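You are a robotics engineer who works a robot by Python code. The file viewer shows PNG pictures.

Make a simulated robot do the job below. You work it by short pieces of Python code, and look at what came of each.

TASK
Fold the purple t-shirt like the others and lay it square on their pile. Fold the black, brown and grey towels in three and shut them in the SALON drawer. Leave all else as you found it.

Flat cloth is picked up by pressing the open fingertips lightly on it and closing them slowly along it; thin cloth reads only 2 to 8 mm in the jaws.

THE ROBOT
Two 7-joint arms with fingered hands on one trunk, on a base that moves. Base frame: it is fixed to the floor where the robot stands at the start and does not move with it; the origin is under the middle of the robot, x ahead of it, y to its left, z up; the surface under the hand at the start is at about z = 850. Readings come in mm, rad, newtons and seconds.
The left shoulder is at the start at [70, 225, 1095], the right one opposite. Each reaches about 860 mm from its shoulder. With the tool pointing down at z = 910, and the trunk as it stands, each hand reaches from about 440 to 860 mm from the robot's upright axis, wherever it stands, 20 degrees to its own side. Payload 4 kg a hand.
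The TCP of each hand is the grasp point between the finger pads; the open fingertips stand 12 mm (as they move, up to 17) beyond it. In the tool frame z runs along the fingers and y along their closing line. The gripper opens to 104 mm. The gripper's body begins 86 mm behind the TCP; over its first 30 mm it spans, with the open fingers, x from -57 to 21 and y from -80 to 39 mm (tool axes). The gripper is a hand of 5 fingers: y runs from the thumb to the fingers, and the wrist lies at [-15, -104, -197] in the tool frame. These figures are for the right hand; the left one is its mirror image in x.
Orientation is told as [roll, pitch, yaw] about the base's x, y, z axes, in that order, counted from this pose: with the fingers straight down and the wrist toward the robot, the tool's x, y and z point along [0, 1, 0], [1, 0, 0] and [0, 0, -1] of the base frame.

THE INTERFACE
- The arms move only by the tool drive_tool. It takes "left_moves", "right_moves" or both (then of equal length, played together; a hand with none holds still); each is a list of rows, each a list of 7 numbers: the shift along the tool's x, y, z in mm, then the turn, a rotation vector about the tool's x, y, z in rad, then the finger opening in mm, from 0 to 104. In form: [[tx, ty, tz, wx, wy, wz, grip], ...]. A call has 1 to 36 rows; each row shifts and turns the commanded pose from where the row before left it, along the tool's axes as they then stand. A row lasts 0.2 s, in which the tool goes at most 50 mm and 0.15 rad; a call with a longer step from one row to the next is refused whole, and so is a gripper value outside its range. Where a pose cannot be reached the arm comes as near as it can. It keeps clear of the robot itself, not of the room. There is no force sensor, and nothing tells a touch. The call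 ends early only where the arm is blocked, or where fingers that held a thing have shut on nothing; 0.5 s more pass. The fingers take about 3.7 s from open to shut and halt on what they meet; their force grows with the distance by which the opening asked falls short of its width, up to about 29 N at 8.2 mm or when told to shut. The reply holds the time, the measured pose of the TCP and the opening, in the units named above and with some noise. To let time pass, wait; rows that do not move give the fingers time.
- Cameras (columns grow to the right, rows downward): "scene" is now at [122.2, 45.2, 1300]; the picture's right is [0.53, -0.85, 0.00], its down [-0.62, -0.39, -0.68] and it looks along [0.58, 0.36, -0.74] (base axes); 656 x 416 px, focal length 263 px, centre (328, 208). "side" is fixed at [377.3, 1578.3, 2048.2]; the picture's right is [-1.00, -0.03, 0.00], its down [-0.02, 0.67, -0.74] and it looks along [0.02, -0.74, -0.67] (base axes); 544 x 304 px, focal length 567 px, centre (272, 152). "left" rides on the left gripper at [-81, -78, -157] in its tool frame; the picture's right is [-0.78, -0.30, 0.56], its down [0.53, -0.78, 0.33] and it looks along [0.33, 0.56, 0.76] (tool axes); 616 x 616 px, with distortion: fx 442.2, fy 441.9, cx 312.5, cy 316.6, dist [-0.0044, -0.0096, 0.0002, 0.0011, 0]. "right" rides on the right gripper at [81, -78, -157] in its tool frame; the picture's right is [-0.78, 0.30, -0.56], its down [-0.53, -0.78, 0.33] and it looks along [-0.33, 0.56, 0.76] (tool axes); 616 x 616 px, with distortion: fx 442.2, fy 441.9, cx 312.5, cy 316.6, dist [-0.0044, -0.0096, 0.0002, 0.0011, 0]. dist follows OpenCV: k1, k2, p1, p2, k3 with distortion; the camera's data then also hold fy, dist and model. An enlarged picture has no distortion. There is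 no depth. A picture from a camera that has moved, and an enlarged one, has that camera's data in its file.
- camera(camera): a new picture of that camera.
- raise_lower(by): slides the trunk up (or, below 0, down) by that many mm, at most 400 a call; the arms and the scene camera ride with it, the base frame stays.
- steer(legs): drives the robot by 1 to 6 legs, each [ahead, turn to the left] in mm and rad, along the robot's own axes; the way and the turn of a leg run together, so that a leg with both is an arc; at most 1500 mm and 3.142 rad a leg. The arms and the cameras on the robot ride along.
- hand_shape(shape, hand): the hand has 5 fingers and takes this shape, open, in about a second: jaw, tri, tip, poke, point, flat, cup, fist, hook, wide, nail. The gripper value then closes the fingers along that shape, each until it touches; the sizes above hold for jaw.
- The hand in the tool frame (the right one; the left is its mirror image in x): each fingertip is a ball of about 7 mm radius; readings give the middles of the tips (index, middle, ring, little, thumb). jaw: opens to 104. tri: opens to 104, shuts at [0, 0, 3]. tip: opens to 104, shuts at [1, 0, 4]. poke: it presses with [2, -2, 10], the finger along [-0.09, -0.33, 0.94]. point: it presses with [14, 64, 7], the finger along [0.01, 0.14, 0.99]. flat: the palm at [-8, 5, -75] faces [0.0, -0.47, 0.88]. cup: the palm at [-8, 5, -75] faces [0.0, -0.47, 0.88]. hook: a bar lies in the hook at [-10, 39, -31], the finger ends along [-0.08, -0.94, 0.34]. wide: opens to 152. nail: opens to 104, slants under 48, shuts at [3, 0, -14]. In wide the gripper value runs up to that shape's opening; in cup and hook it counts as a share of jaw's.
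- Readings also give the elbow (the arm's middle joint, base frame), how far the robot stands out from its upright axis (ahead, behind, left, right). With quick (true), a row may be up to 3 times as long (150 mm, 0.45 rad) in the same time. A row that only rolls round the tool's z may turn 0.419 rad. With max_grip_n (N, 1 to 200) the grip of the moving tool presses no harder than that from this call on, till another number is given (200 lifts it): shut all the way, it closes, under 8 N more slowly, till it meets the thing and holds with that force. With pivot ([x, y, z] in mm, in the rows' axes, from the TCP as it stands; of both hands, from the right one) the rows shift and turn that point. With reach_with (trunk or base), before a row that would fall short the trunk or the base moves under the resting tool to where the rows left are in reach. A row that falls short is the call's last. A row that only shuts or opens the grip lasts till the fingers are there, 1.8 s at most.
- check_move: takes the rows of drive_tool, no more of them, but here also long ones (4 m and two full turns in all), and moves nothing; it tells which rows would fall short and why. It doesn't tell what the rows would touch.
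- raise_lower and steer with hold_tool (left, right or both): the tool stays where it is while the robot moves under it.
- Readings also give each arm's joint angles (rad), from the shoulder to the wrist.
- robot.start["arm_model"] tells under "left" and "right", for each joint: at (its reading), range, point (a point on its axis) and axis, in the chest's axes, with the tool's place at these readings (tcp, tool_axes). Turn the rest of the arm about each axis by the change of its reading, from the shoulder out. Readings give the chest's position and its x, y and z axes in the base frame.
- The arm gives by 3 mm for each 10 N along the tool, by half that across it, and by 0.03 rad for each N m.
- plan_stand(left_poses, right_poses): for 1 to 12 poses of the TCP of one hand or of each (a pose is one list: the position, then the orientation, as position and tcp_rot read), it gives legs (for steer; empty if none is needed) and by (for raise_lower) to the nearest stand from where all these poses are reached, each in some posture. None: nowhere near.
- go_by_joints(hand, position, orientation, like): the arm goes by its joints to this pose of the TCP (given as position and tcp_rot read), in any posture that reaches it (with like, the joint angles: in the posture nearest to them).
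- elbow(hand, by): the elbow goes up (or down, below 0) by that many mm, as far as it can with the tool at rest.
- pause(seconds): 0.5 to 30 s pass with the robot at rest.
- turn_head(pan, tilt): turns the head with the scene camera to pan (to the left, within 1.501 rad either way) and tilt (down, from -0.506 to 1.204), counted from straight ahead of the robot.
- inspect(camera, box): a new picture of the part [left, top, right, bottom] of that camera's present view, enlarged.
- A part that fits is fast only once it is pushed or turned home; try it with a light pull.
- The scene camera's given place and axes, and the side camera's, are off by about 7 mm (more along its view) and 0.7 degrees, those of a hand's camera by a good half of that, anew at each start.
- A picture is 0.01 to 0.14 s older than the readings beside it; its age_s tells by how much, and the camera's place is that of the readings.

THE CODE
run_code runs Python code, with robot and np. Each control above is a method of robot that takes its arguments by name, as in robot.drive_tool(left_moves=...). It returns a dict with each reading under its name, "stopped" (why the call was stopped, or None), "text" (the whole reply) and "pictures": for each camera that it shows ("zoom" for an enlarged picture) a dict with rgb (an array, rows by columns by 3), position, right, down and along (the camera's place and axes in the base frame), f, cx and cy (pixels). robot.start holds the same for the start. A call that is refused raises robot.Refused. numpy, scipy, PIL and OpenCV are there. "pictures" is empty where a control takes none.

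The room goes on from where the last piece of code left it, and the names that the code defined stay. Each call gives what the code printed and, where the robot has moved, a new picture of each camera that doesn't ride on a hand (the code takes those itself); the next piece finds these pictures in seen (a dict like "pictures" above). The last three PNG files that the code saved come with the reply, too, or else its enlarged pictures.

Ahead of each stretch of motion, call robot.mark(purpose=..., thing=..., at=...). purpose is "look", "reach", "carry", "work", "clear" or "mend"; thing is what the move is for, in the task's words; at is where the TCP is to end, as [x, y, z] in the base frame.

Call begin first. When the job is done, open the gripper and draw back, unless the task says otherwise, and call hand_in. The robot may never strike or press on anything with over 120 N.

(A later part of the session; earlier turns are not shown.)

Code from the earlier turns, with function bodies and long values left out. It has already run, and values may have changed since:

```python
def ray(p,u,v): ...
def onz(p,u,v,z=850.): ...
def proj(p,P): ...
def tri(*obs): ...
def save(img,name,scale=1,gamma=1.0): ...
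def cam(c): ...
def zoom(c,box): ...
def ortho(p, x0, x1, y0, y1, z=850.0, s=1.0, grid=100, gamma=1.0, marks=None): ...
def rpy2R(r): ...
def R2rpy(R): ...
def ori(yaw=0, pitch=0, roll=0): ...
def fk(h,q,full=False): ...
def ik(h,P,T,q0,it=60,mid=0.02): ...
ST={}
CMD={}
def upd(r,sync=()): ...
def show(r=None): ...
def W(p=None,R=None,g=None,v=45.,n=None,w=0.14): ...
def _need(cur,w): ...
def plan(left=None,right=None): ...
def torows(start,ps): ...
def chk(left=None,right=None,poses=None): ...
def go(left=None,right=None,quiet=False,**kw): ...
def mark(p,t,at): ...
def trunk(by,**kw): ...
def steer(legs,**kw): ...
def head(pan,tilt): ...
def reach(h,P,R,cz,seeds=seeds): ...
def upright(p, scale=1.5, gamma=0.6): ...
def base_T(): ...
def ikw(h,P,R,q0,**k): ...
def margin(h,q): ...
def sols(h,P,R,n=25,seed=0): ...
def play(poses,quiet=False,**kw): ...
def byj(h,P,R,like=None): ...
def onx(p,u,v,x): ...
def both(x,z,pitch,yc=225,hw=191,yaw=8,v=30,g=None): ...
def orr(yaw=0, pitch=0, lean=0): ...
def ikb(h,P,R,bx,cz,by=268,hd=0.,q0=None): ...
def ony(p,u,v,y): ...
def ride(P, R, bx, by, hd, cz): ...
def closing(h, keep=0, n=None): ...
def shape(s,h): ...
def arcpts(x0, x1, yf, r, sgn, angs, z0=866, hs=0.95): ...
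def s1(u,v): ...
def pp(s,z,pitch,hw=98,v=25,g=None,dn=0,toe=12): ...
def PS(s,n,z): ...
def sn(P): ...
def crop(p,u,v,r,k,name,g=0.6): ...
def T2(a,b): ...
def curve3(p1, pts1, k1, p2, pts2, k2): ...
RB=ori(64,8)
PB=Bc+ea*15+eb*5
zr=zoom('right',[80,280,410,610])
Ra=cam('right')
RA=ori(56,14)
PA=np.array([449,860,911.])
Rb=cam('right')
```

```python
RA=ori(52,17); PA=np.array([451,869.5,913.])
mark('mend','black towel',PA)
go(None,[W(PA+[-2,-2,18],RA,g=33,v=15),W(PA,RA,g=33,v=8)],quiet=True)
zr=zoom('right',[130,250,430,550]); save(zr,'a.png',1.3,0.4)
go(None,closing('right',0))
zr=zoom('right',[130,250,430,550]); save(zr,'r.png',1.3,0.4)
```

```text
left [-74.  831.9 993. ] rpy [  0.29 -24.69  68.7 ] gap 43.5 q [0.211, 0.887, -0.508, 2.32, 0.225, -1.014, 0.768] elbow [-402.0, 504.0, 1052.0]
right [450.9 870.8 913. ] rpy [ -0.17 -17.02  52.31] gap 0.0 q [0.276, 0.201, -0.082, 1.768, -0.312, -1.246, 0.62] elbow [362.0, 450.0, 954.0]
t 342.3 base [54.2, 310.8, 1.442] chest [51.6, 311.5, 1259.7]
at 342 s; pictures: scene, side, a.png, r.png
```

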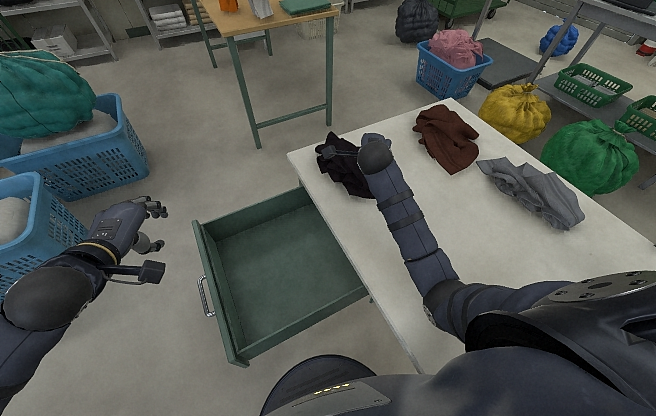

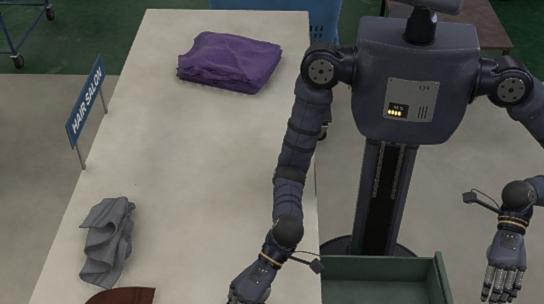

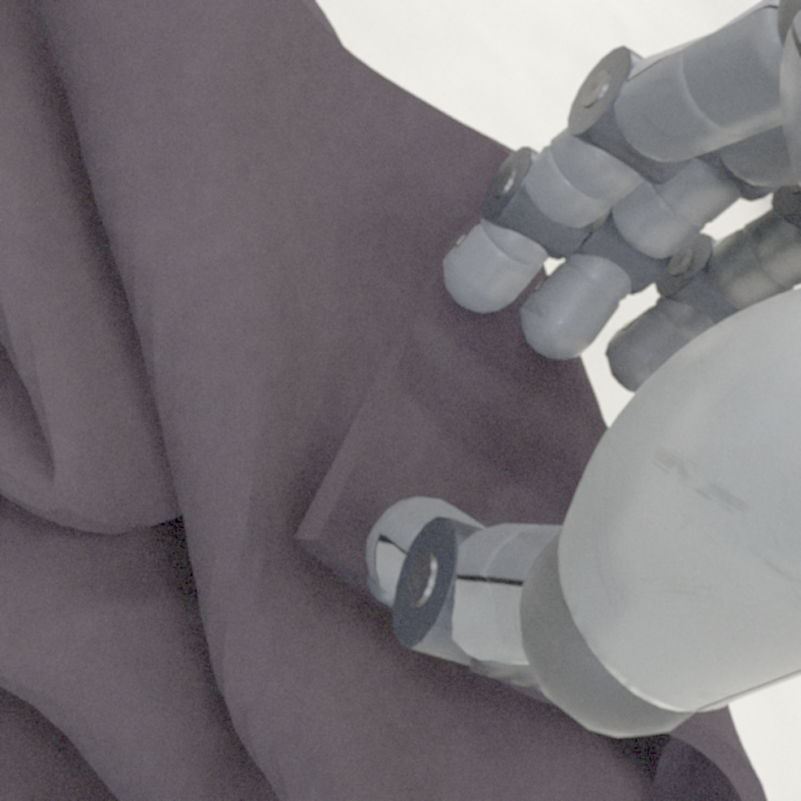

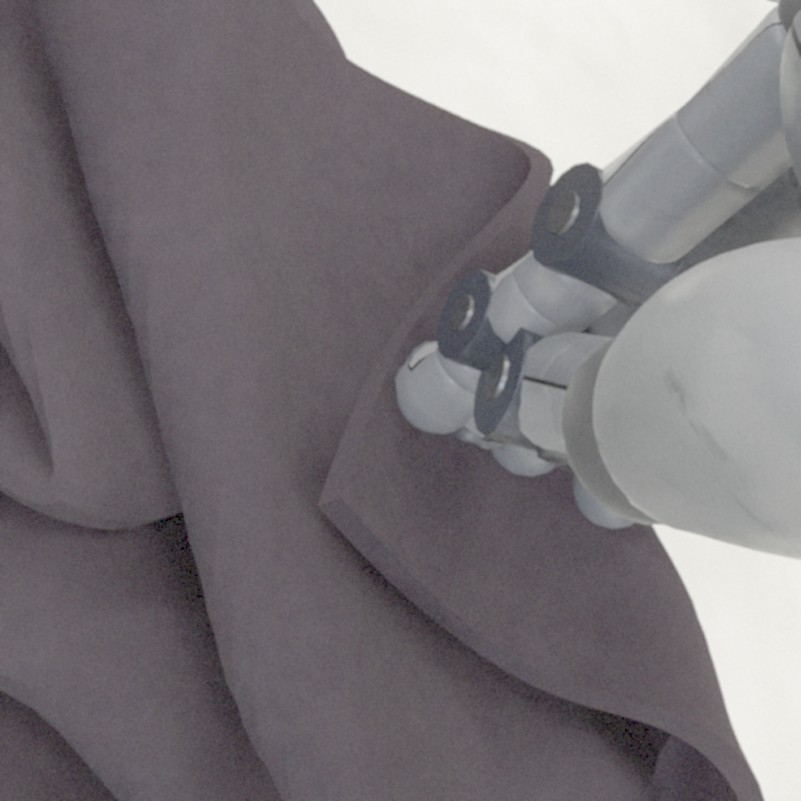

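```python
def tcp_f(Fc,R,g): return np.array(Fc)-R@np.array([0,g/2+7.5,4.])
Fc=CMD['right'][0]+CMD['right'][1]@np.array([0,7.5,4.])+[0,0,-1]; print(Fc)
RA2=ori(52,33)
ws=[W(tcp_f(Fc,ori(52,20),22),ori(52,20),g=22,n=4),W(tcp_f(Fc,RA2,42),RA2,g=42,n=5),W(n=2)]
print(ikw('right',ws[1]['p'],RA2,np.array(ST['right_joint angles'])))
go(None,ws)
zr=zoom('right',[130,250,430,550]); save(zr,'a.png',1.3,0.4)
```

```text
[456.14 876.07 910.37]
(array([ 0.08,  0.17, -0.13,  1.81, -0.67, -0.95,  0.88]), np.float64(0.012839814375750075), np.float64(1.0218190209660862e-05))
left [-74.2 831.7 993.1] rpy [  0.17 -24.69  68.7 ] gap 43.5 q [0.211, 0.888, -0.508, 2.321, 0.227, -1.014, 0.768] elbow [-402.0, 504.0, 1052.0]
right [439.2 856.3 898.9] rpy [  0.   -32.89  51.8 ] gap 41.2 q [0.091, 0.199, -0.168, 1.806, -0.667, -0.976, 0.913] elbow [352.0, 392.0, 939.0]
t 347.0 base [54.2, 310.8, 1.442] chest [51.5, 311.2, 1259.5]
at 347 s; pictures: scene, side, a.png
```

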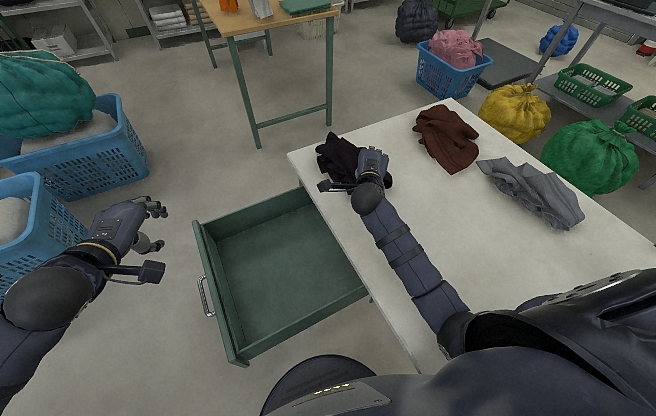

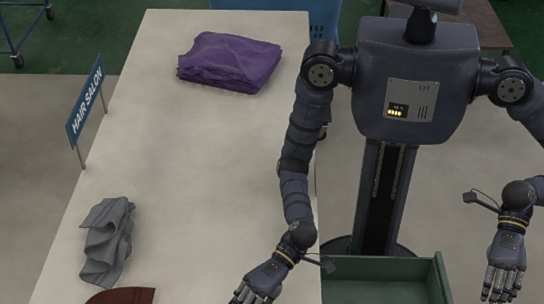

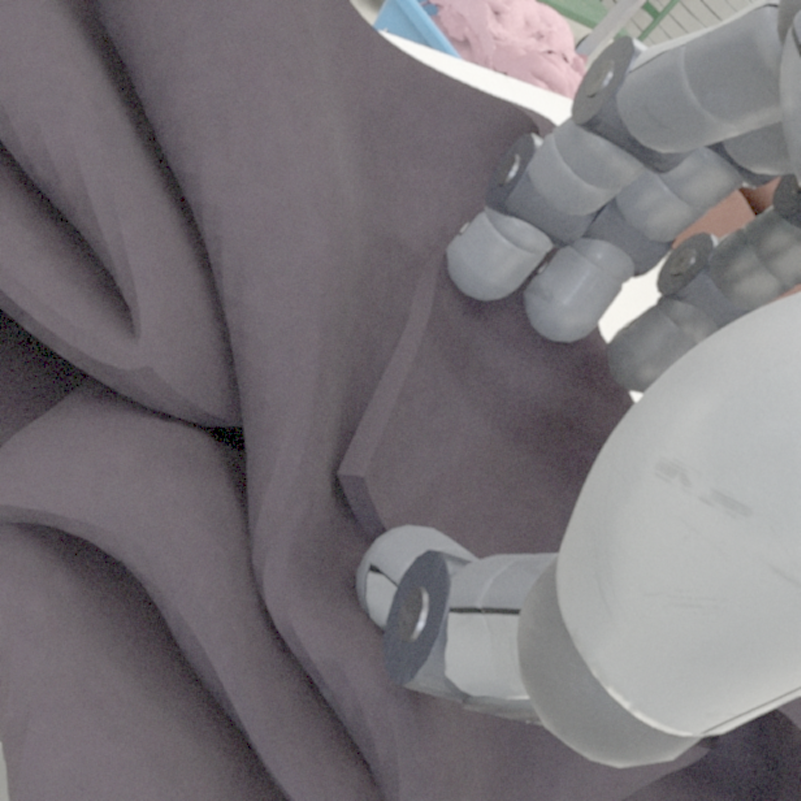

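```python
RA2=ori(52,27)
go(None,[W(tcp_f(Fc,RA2,56),RA2,g=56,n=4),W(n=2)])
zr=zoom('right',[130,250,450,570]); save(zr,'a.png',1.4,0.4)
```

```text
left [-74.1 831.8 993. ] rpy [  0.17 -24.69  68.7 ] gap 43.5 q [0.211, 0.888, -0.508, 2.321, 0.227, -1.014, 0.768] elbow [-402.0, 504.0, 1052.0]
right [435.1 850.8 898.8] rpy [  0.   -27.1   51.91] gap 57.0 q [0.117, 0.206, -0.157, 1.84, -0.534, -1.079, 0.815] elbow [355.0, 400.0, 940.0]
t 349.2 base [54.2, 310.8, 1.442] chest [51.6, 311.4, 1259.5]
at 349 s; pictures: scene, side, a.png
```

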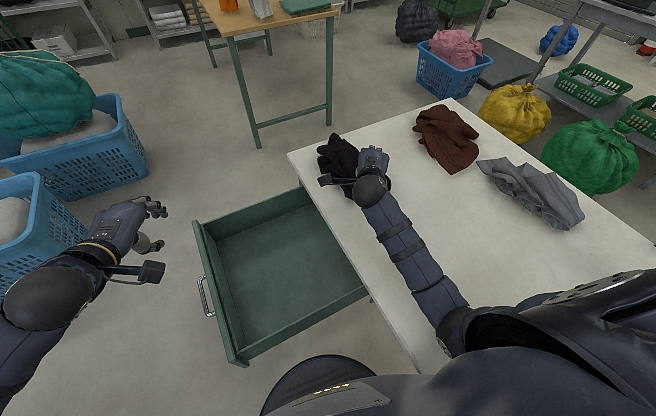

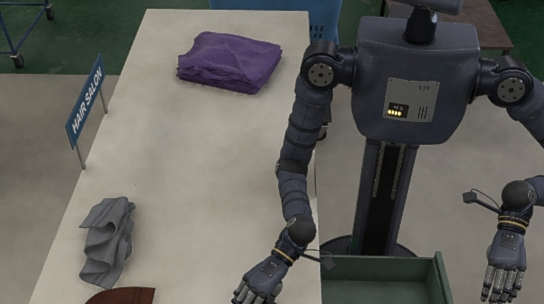

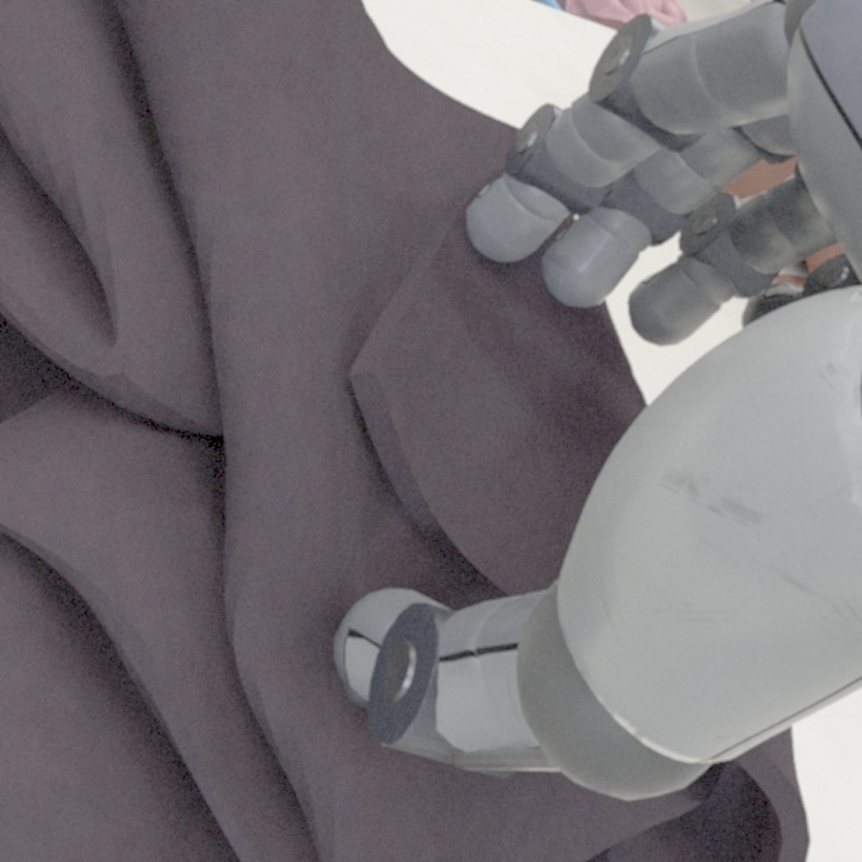

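```python
RA3=ori(52,38)
go(None,[W(tcp_f(Fc,RA3,35),RA3,g=35,n=5)],quiet=True)
zr=zoom('right',[130,250,450,570]); save(zr,'a.png',1.4,0.4)
```

```text
at 351 s; pictures: scene, side, a.png
```

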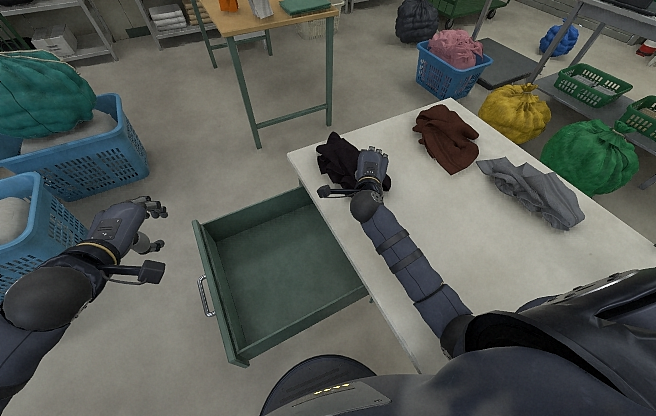

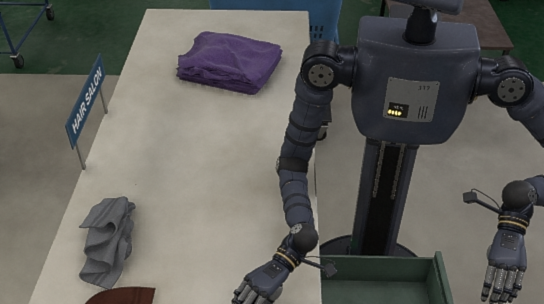

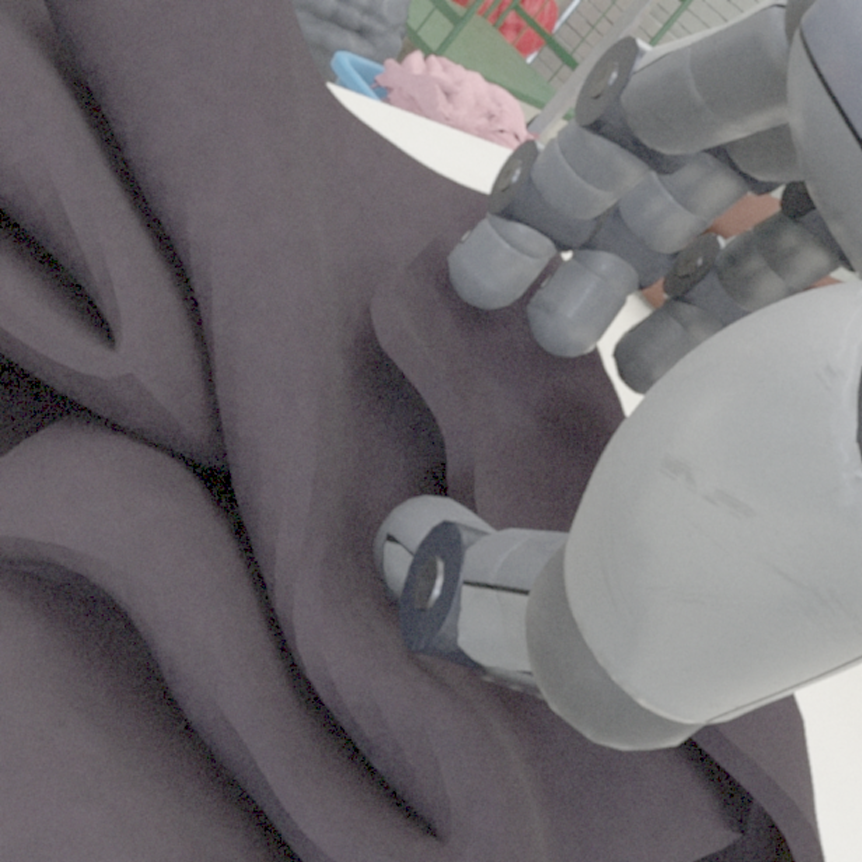

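```python
P=CMD['right'][0]; d=np.array([np.cos(np.radians(52)),np.sin(np.radians(52)),0])
go(None,[W(P+d*6+[0,0,1],RA3,g=0,n=6),W(n=4)])
zr=zoom('right',[130,250,450,570]); save(zr,'a.png',1.4,0.4)
```

```text
left [-74.4 832.  993.1] rpy [  0.29 -24.69  68.7 ] gap 43.5 q [0.209, 0.888, -0.508, 2.32, 0.227, -1.012, 0.77] elbow [-402.0, 504.0, 1053.0]
right [446.4 864.4 899.1] rpy [  0.11 -38.1   51.68] gap 0.1 q [0.084, 0.213, -0.183, 1.759, -0.787, -0.894, 1.035] elbow [356.0, 389.0, 939.0]
t 353.4 base [54.2, 310.8, 1.442] chest [51.6, 311.5, 1259.8]
at 353 s; pictures: scene, side, a.png
```

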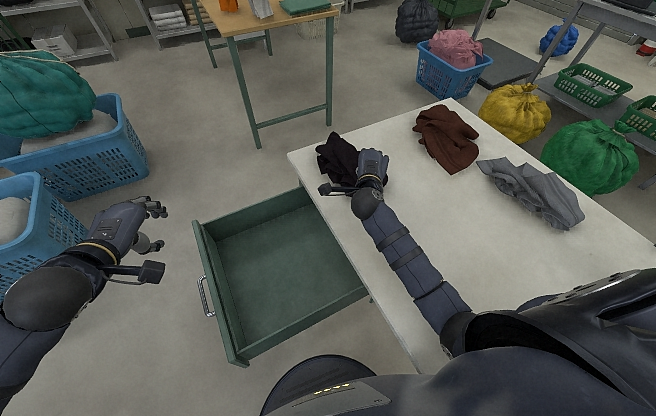

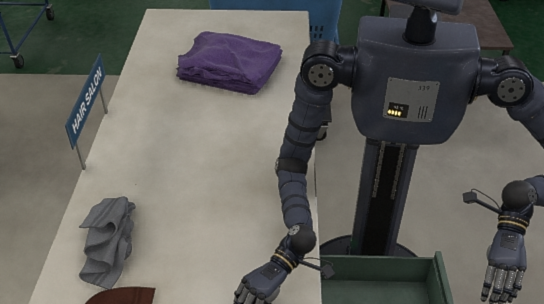

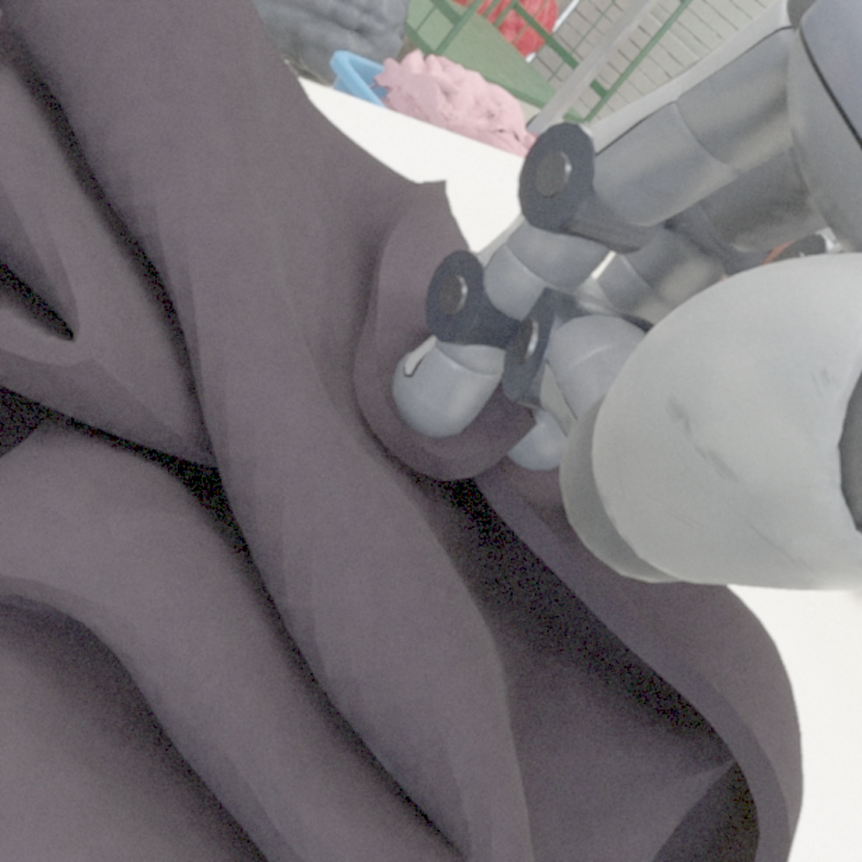

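```python
P=CMD['right'][0]
mark('carry','black towel',P+[15,-25,110])
go(None,[W(P+[3,-4,25],RA3,v=12),W(P+[15,-25,110],ori(52,42),v=25)])
zr=zoom('right',[60,230,446,616]); save(zr,'a.png',1.4,0.4)
z=zoom('scene',[280,90,460,220]); save(z,'b.png',1.5,0.45)
```

```text
left [-74.2 831.9 993.1] rpy [  0.17 -24.69  68.7 ] gap 43.5 q [0.209, 0.888, -0.508, 2.32, 0.227, -1.012, 0.77] elbow [-402.0, 504.0, 1053.0]
right [ 460.7  839.1 1010. ] rpy [ -0.17 -42.11  52.08] gap 0.0 q [0.103, 0.311, -0.152, 2.065, -0.618, -1.086, 0.827] elbow [388.0, 390.0, 948.0]
t 355.4 base [54.2, 310.8, 1.442] chest [51.8, 311.5, 1259.9]
at 356 s; pictures: scene, side, a.png, b.png
```

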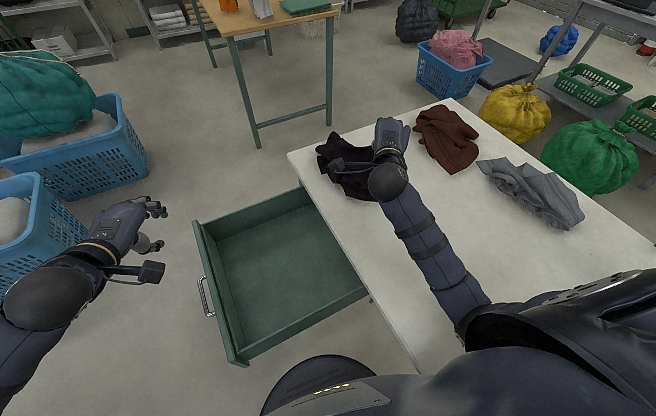

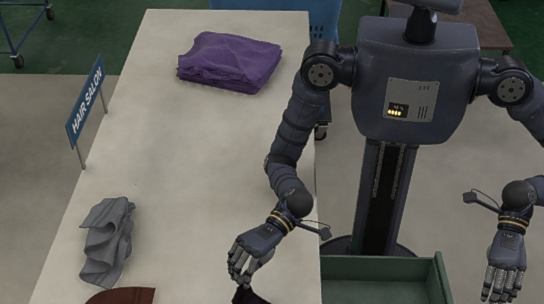

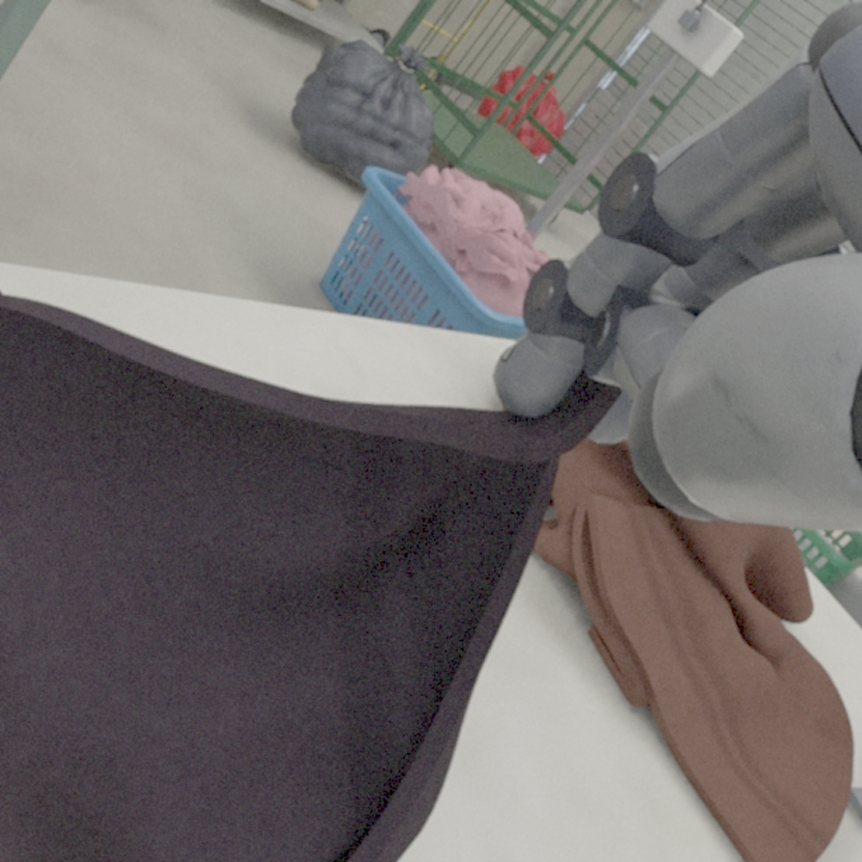

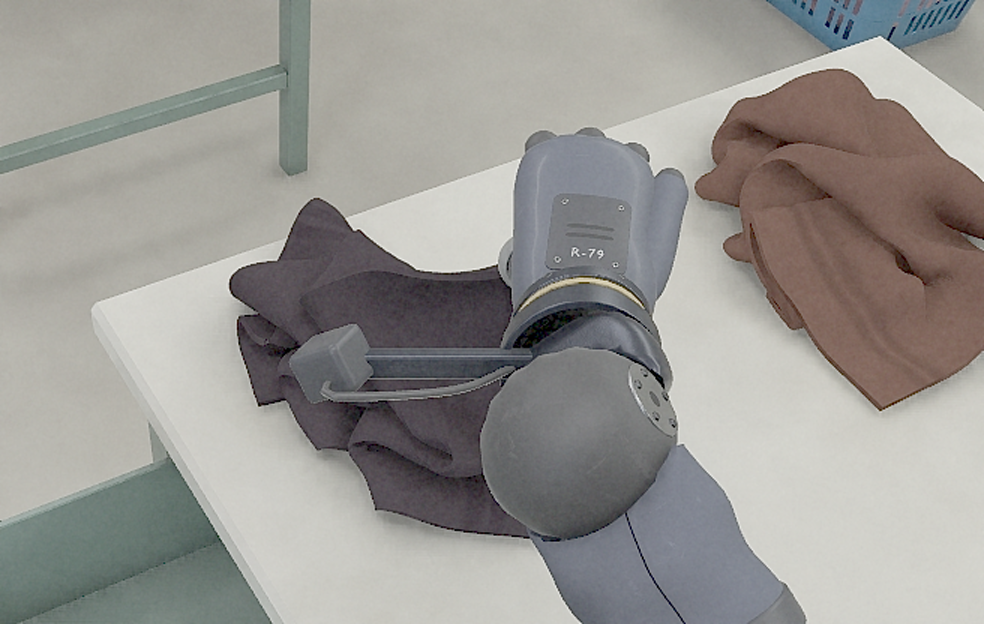

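```python
mark('carry','black towel',[650,50,1120])
go(None,[W([440,790,1120],ori(58,50),v=25)],quiet=True)
zr=zoom('right',[60,230,446,616]); save(zr,'a.png',1.2,0.4)
z=zoom('scene',[240,60,480,240]); save(z,'b.png',1.5,0.45)
show()
```

```text
left [-74.4 832.1 993.1] rpy [  0.29 -24.69  68.7 ] gap 43.5 q [0.209, 0.888, -0.508, 2.32, 0.227, -1.012, 0.77] elbow [-402.0, 504.0, 1053.0]
right [ 439.5  791.1 1120. ] rpy [ -0.4  -50.02  58.5 ] gap 0.0 q [0.091, 0.417, -0.115, 2.405, -0.471, -1.199, 0.677] elbow [420.0, 381.0, 960.0]
t 357.4 base [54.2, 310.8, 1.442] chest [51.6, 311.7, 1259.9]
at 358 s; pictures: scene, side, a.png, b.png
```

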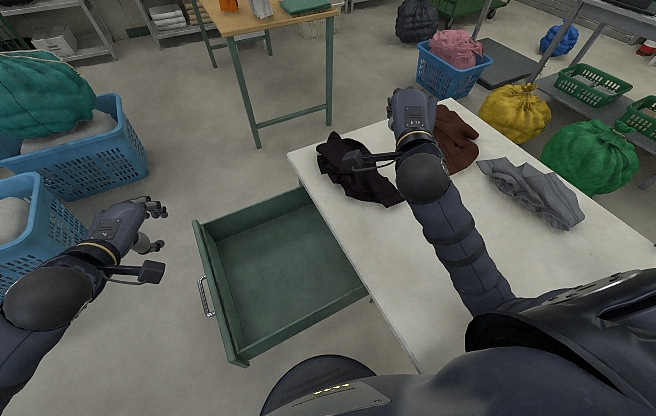

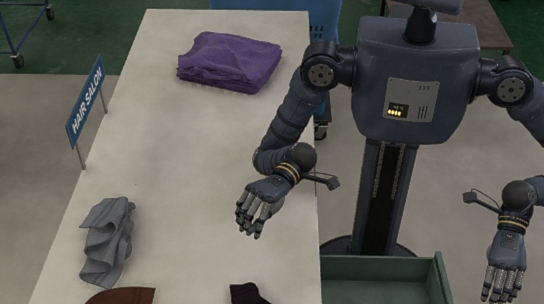

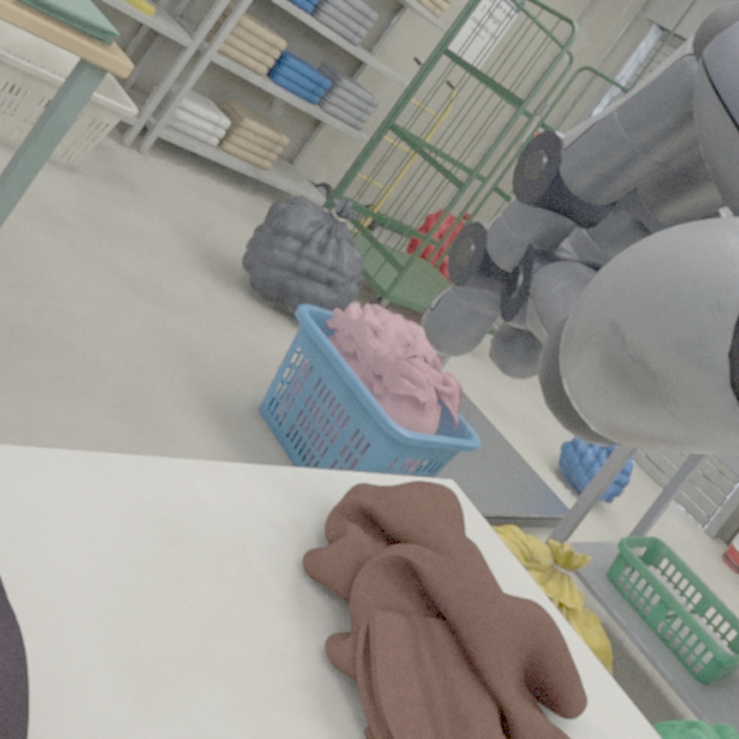

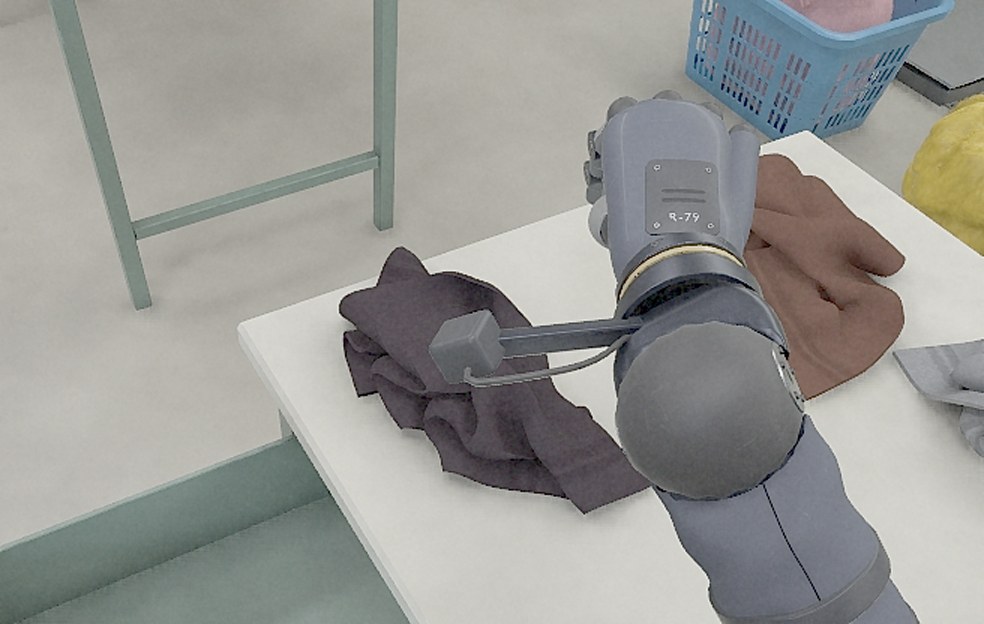

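```python
z=zoom('scene',[310,140,430,220]); save(z,'a.png',2,0.4); ZK4=z
z2=zoom('side',[205,254,295,304]); save(z2,'b.png',2,0.4); ZS4=z2
save(ortho(z,300,600,650,1080,z=856,s=2.2,grid=50,gamma=0.4),'c.png')
```

```text
at 359 s; pictures: a.png, b.png, c.png
```

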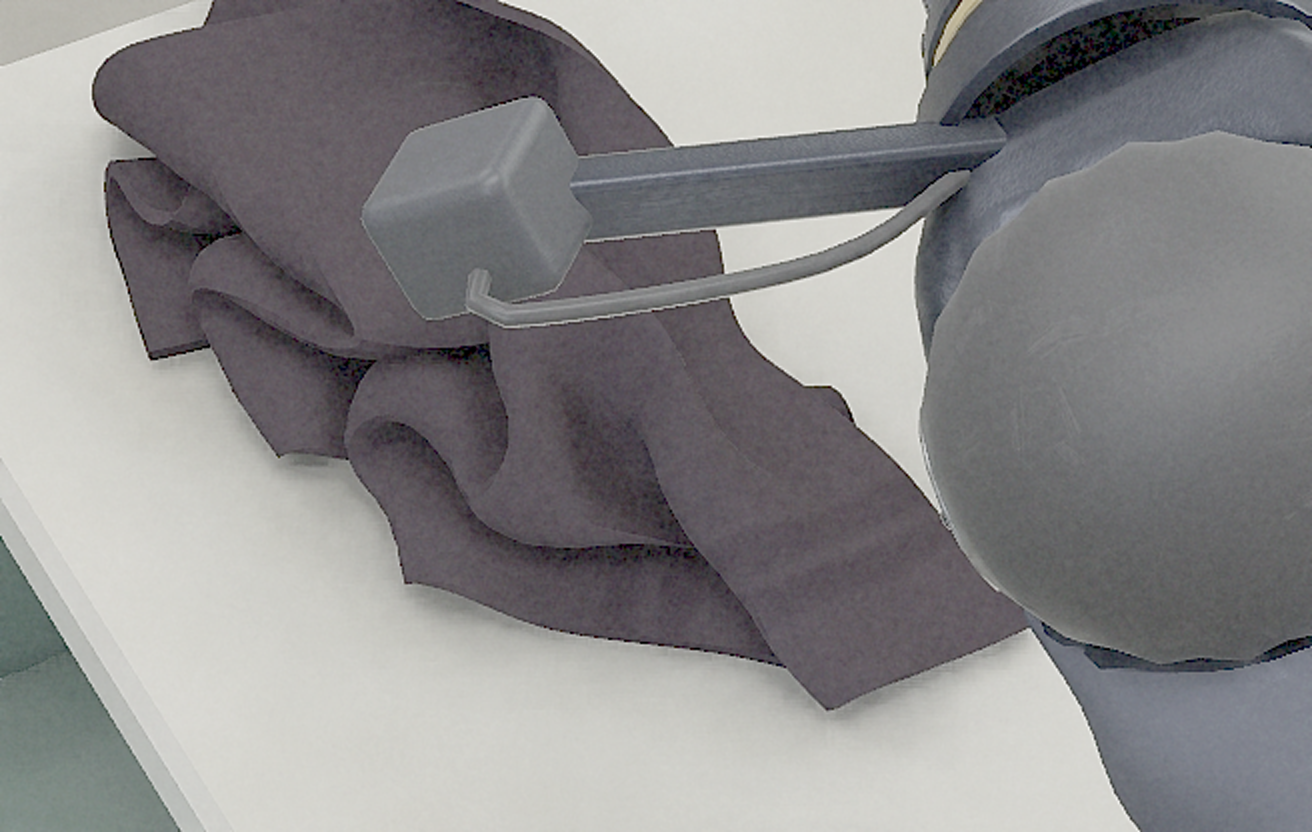

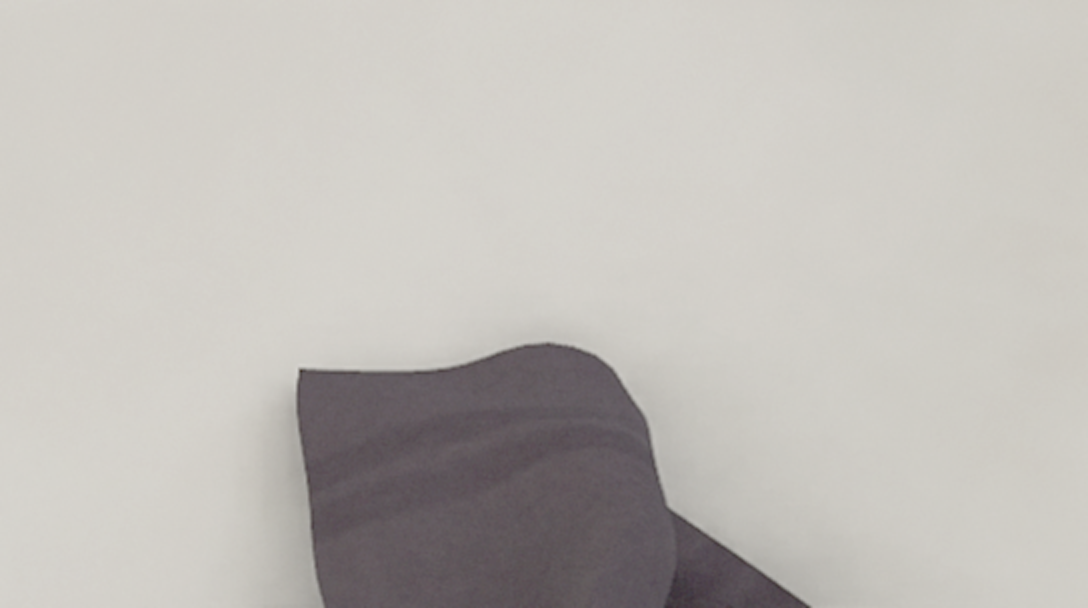

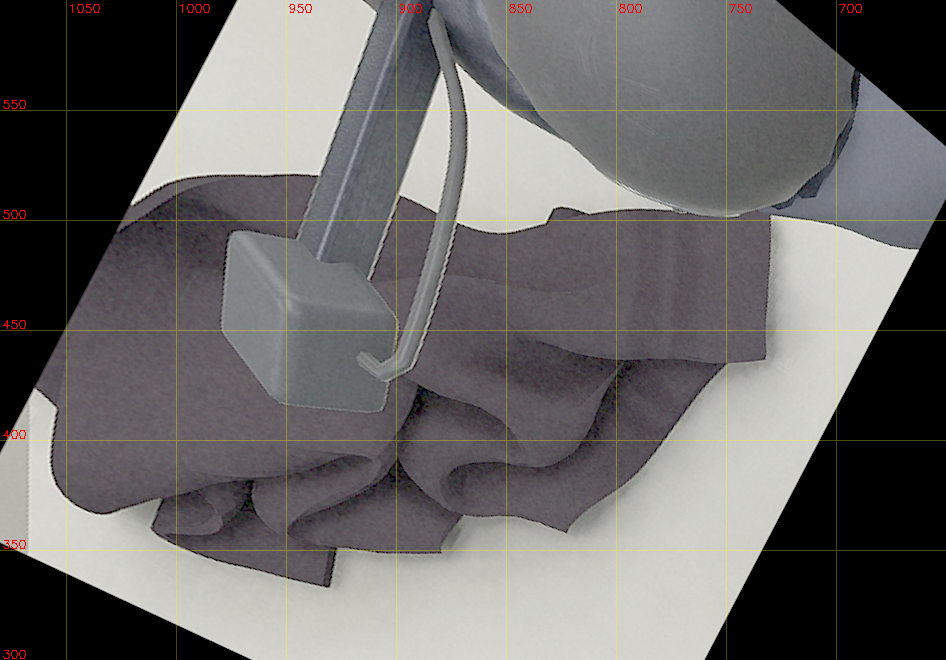

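```python
print(onz(z2,300/2,370/2,855),onz(z2,540/2,345/2,870))
RA=ori(85,8); PA=np.array([486,757,866.])
mark('mend','black towel',PA+[0,-15,55])
ws=[W([470,745,1010],ori(72,28),g=25,v=45),W(PA+[0,-15,60],RA,g=38,v=35)]
rr=chk(None,ws+[W(PA,ori(85,2))])
go(None,ws)
Rb=cam('right'); save(Rb,'b.png',1.6,0.4)
z2=zoom('side',[205,254,295,304]); save(z2,'a.png',1.5,0.4)
```

```text
[505.1  745.11 855.  ] [454.82 748.18 870.  ]
check 9 rows: every row is in reach
right fingertips at the last pose, as now bent (base frame): [[476.0, 761.0, 865.0], [498.0, 758.0, 864.0], [514.0, 759.0, 866.0], [529.0, 759.0, 878.0], [488.0, 767.0, 867.0]]
left [-74.5 831.6 993.2] rpy [  0.17 -24.69  68.7 ] gap 43.5 q [0.209, 0.888, -0.508, 2.32, 0.227, -1.012, 0.77] elbow [-402.0, 504.0, 1053.0]
right [485.4 743.  926.3] rpy [-0.23 -7.91 85.31] gap 38.7 q [-0.138, 0.939, 0.031, 2.056, 0.681, -1.007, 0.382] elbow [547.0, 310.0, 1065.0]
t 360.8 base [54.2, 310.8, 1.442] chest [51.4, 311.1, 1259.8]
at 361 s; pictures: scene, side, b.png, a.png
```

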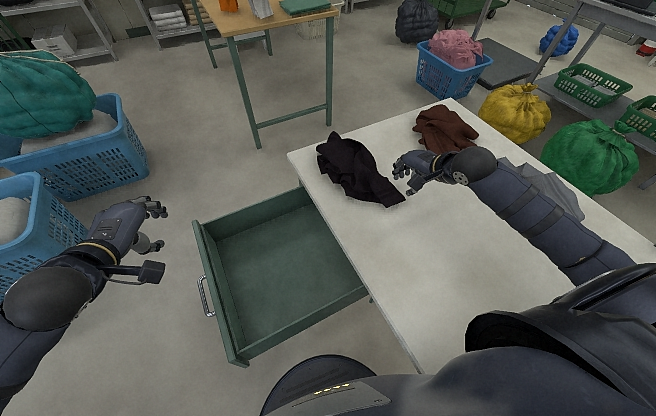

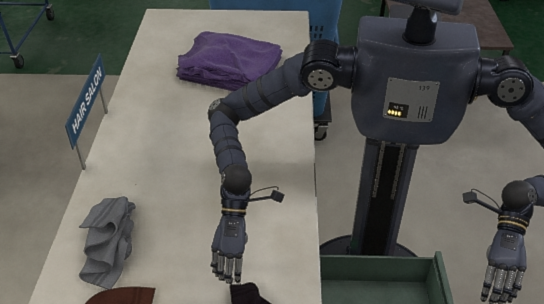

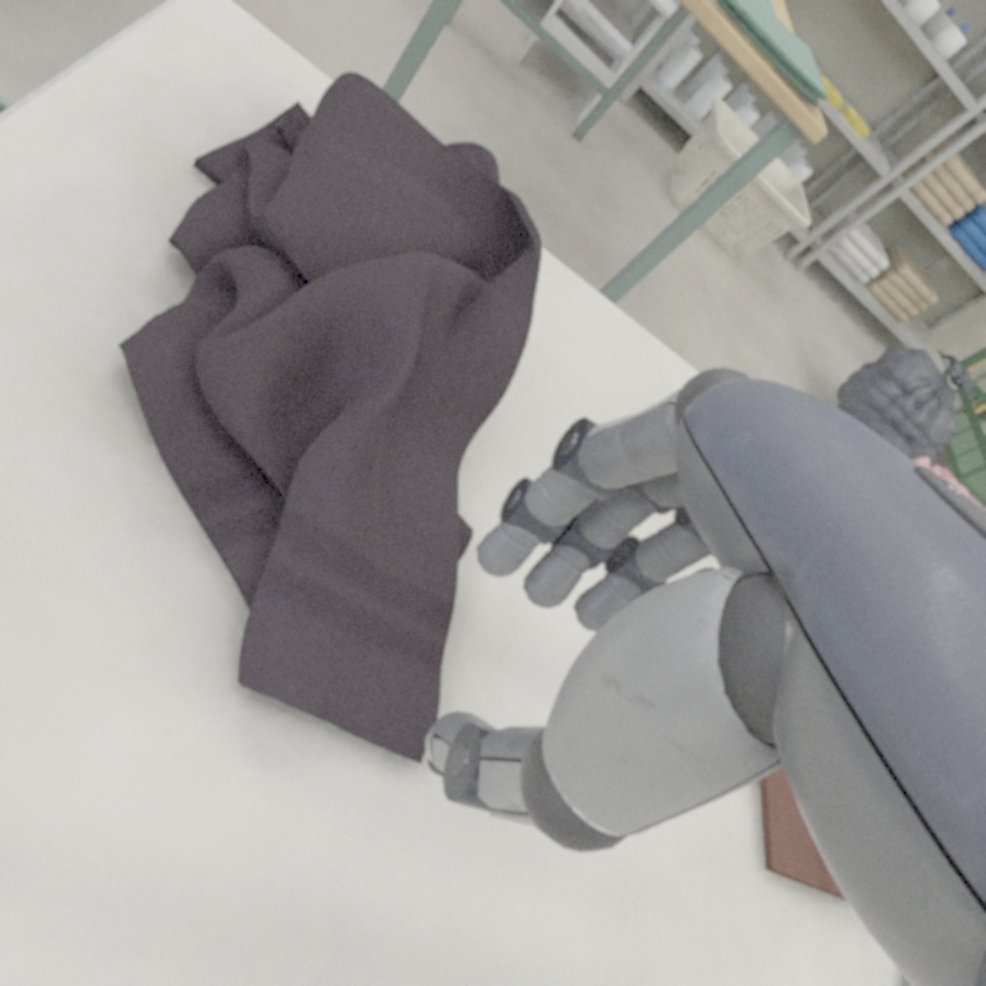

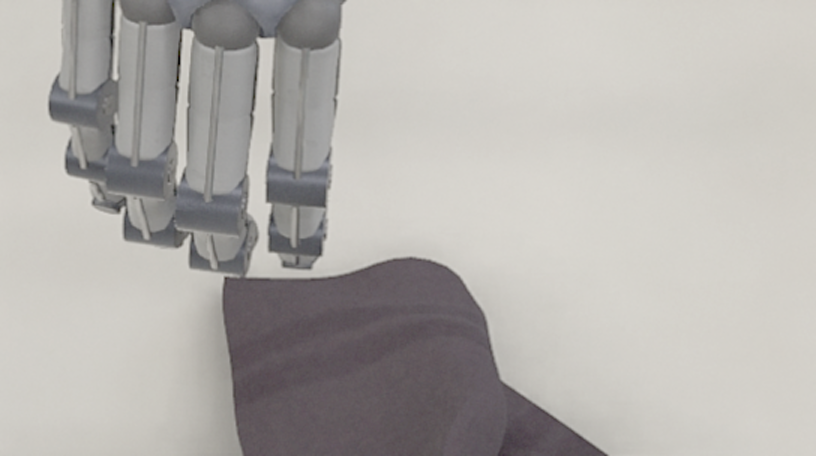

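```python
z=zoom('scene',[340,160,450,230]); save(z,'a.png',2,0.4); ZK5=z
print('A side',tri((Rb,419/1.6,761/1.6),(ZS4,300/2,370/2)))
print('fold',tri((Rb,240/1.6,682/1.6),(ZK4,830/2,710/2)))
for zz in (855,865): print(zz,onz(Rb,419/1.6,761/1.6,zz),onz(Rb,445/1.6,630/1.6,zz),onz(Rb,458/1.6,560/1.6,zz))
zr=zoom('right',[120,300,320,500]); save(zr,'r.png',1.5,0.4)
```

```text
A side (array([509.98, 734.96, 843.77]), [4.0, 4.0])
fold (array([444.39, 736.75, 844.47]), [0.9, 0.9])
855 [508.34 729.95 855.  ] [506.81 780.04 855.  ] [505.4  812.19 855.  ]
865 [503.11 726.27 865.  ] [501.65 774.04 865.  ] [500.31 804.7  865.  ]
at 361 s; pictures: a.png, r.png
```

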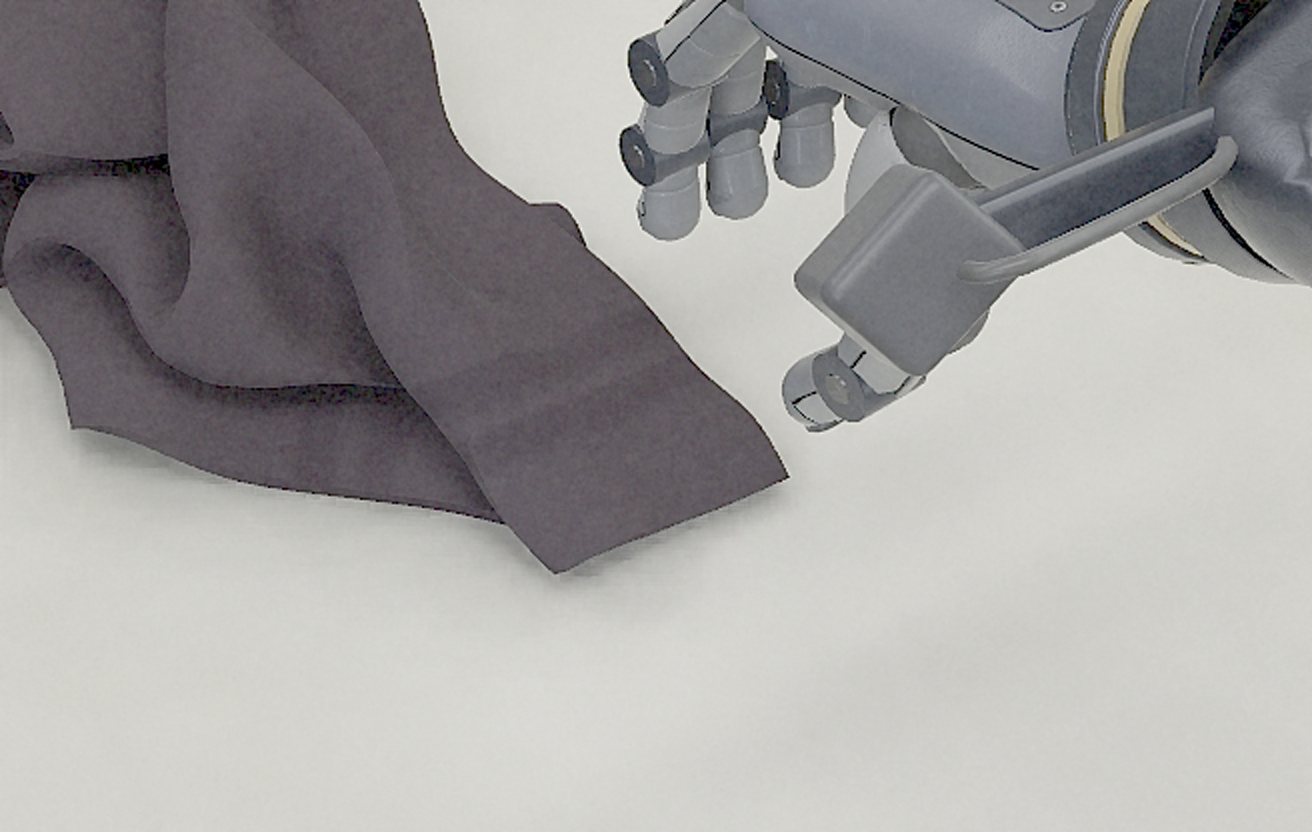

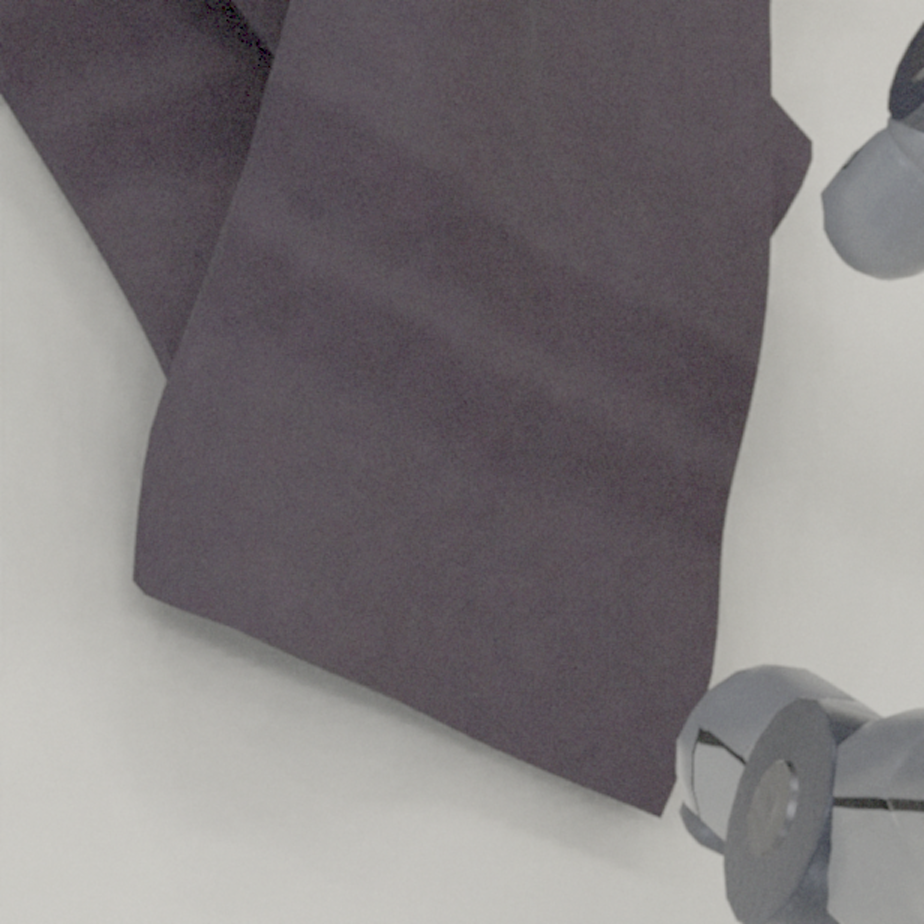

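```python
RA=ori(88,2); PA=np.array([491,761,863.])
mark('mend','black towel',PA)
go(None,[W(PA+[0,-2,22],RA,g=34,v=25),W(PA,RA,g=34,v=10)],quiet=True)
print(ST['right_position'])
zr=zoom('right',[130,280,430,580]); save(zr,'a.png',1.3,0.4)
go(None,closing('right',0))
zr=zoom('right',[130,280,430,580]); save(zr,'r.png',1.3,0.4)
```

```text
[490.8, 762.9, 866.4]
left [-74.5 831.7 993.2] rpy [  0.23 -24.69  68.7 ] gap 43.5 q [0.209, 0.888, -0.508, 2.32, 0.227, -1.012, 0.77] elbow [-402.0, 504.0, 1053.0]
right [491.1 763.6 866.1] rpy [ 0.   -2.52 87.72] gap 5.1 q [0.019, 0.887, -0.15, 1.834, 0.719, -0.969, 0.253] elbow [539.0, 342.0, 1049.0]
t 365.0 base [54.2, 310.8, 1.442] chest [51.5, 311.2, 1259.8]
at 365 s; pictures: scene, side, a.png, r.png
```

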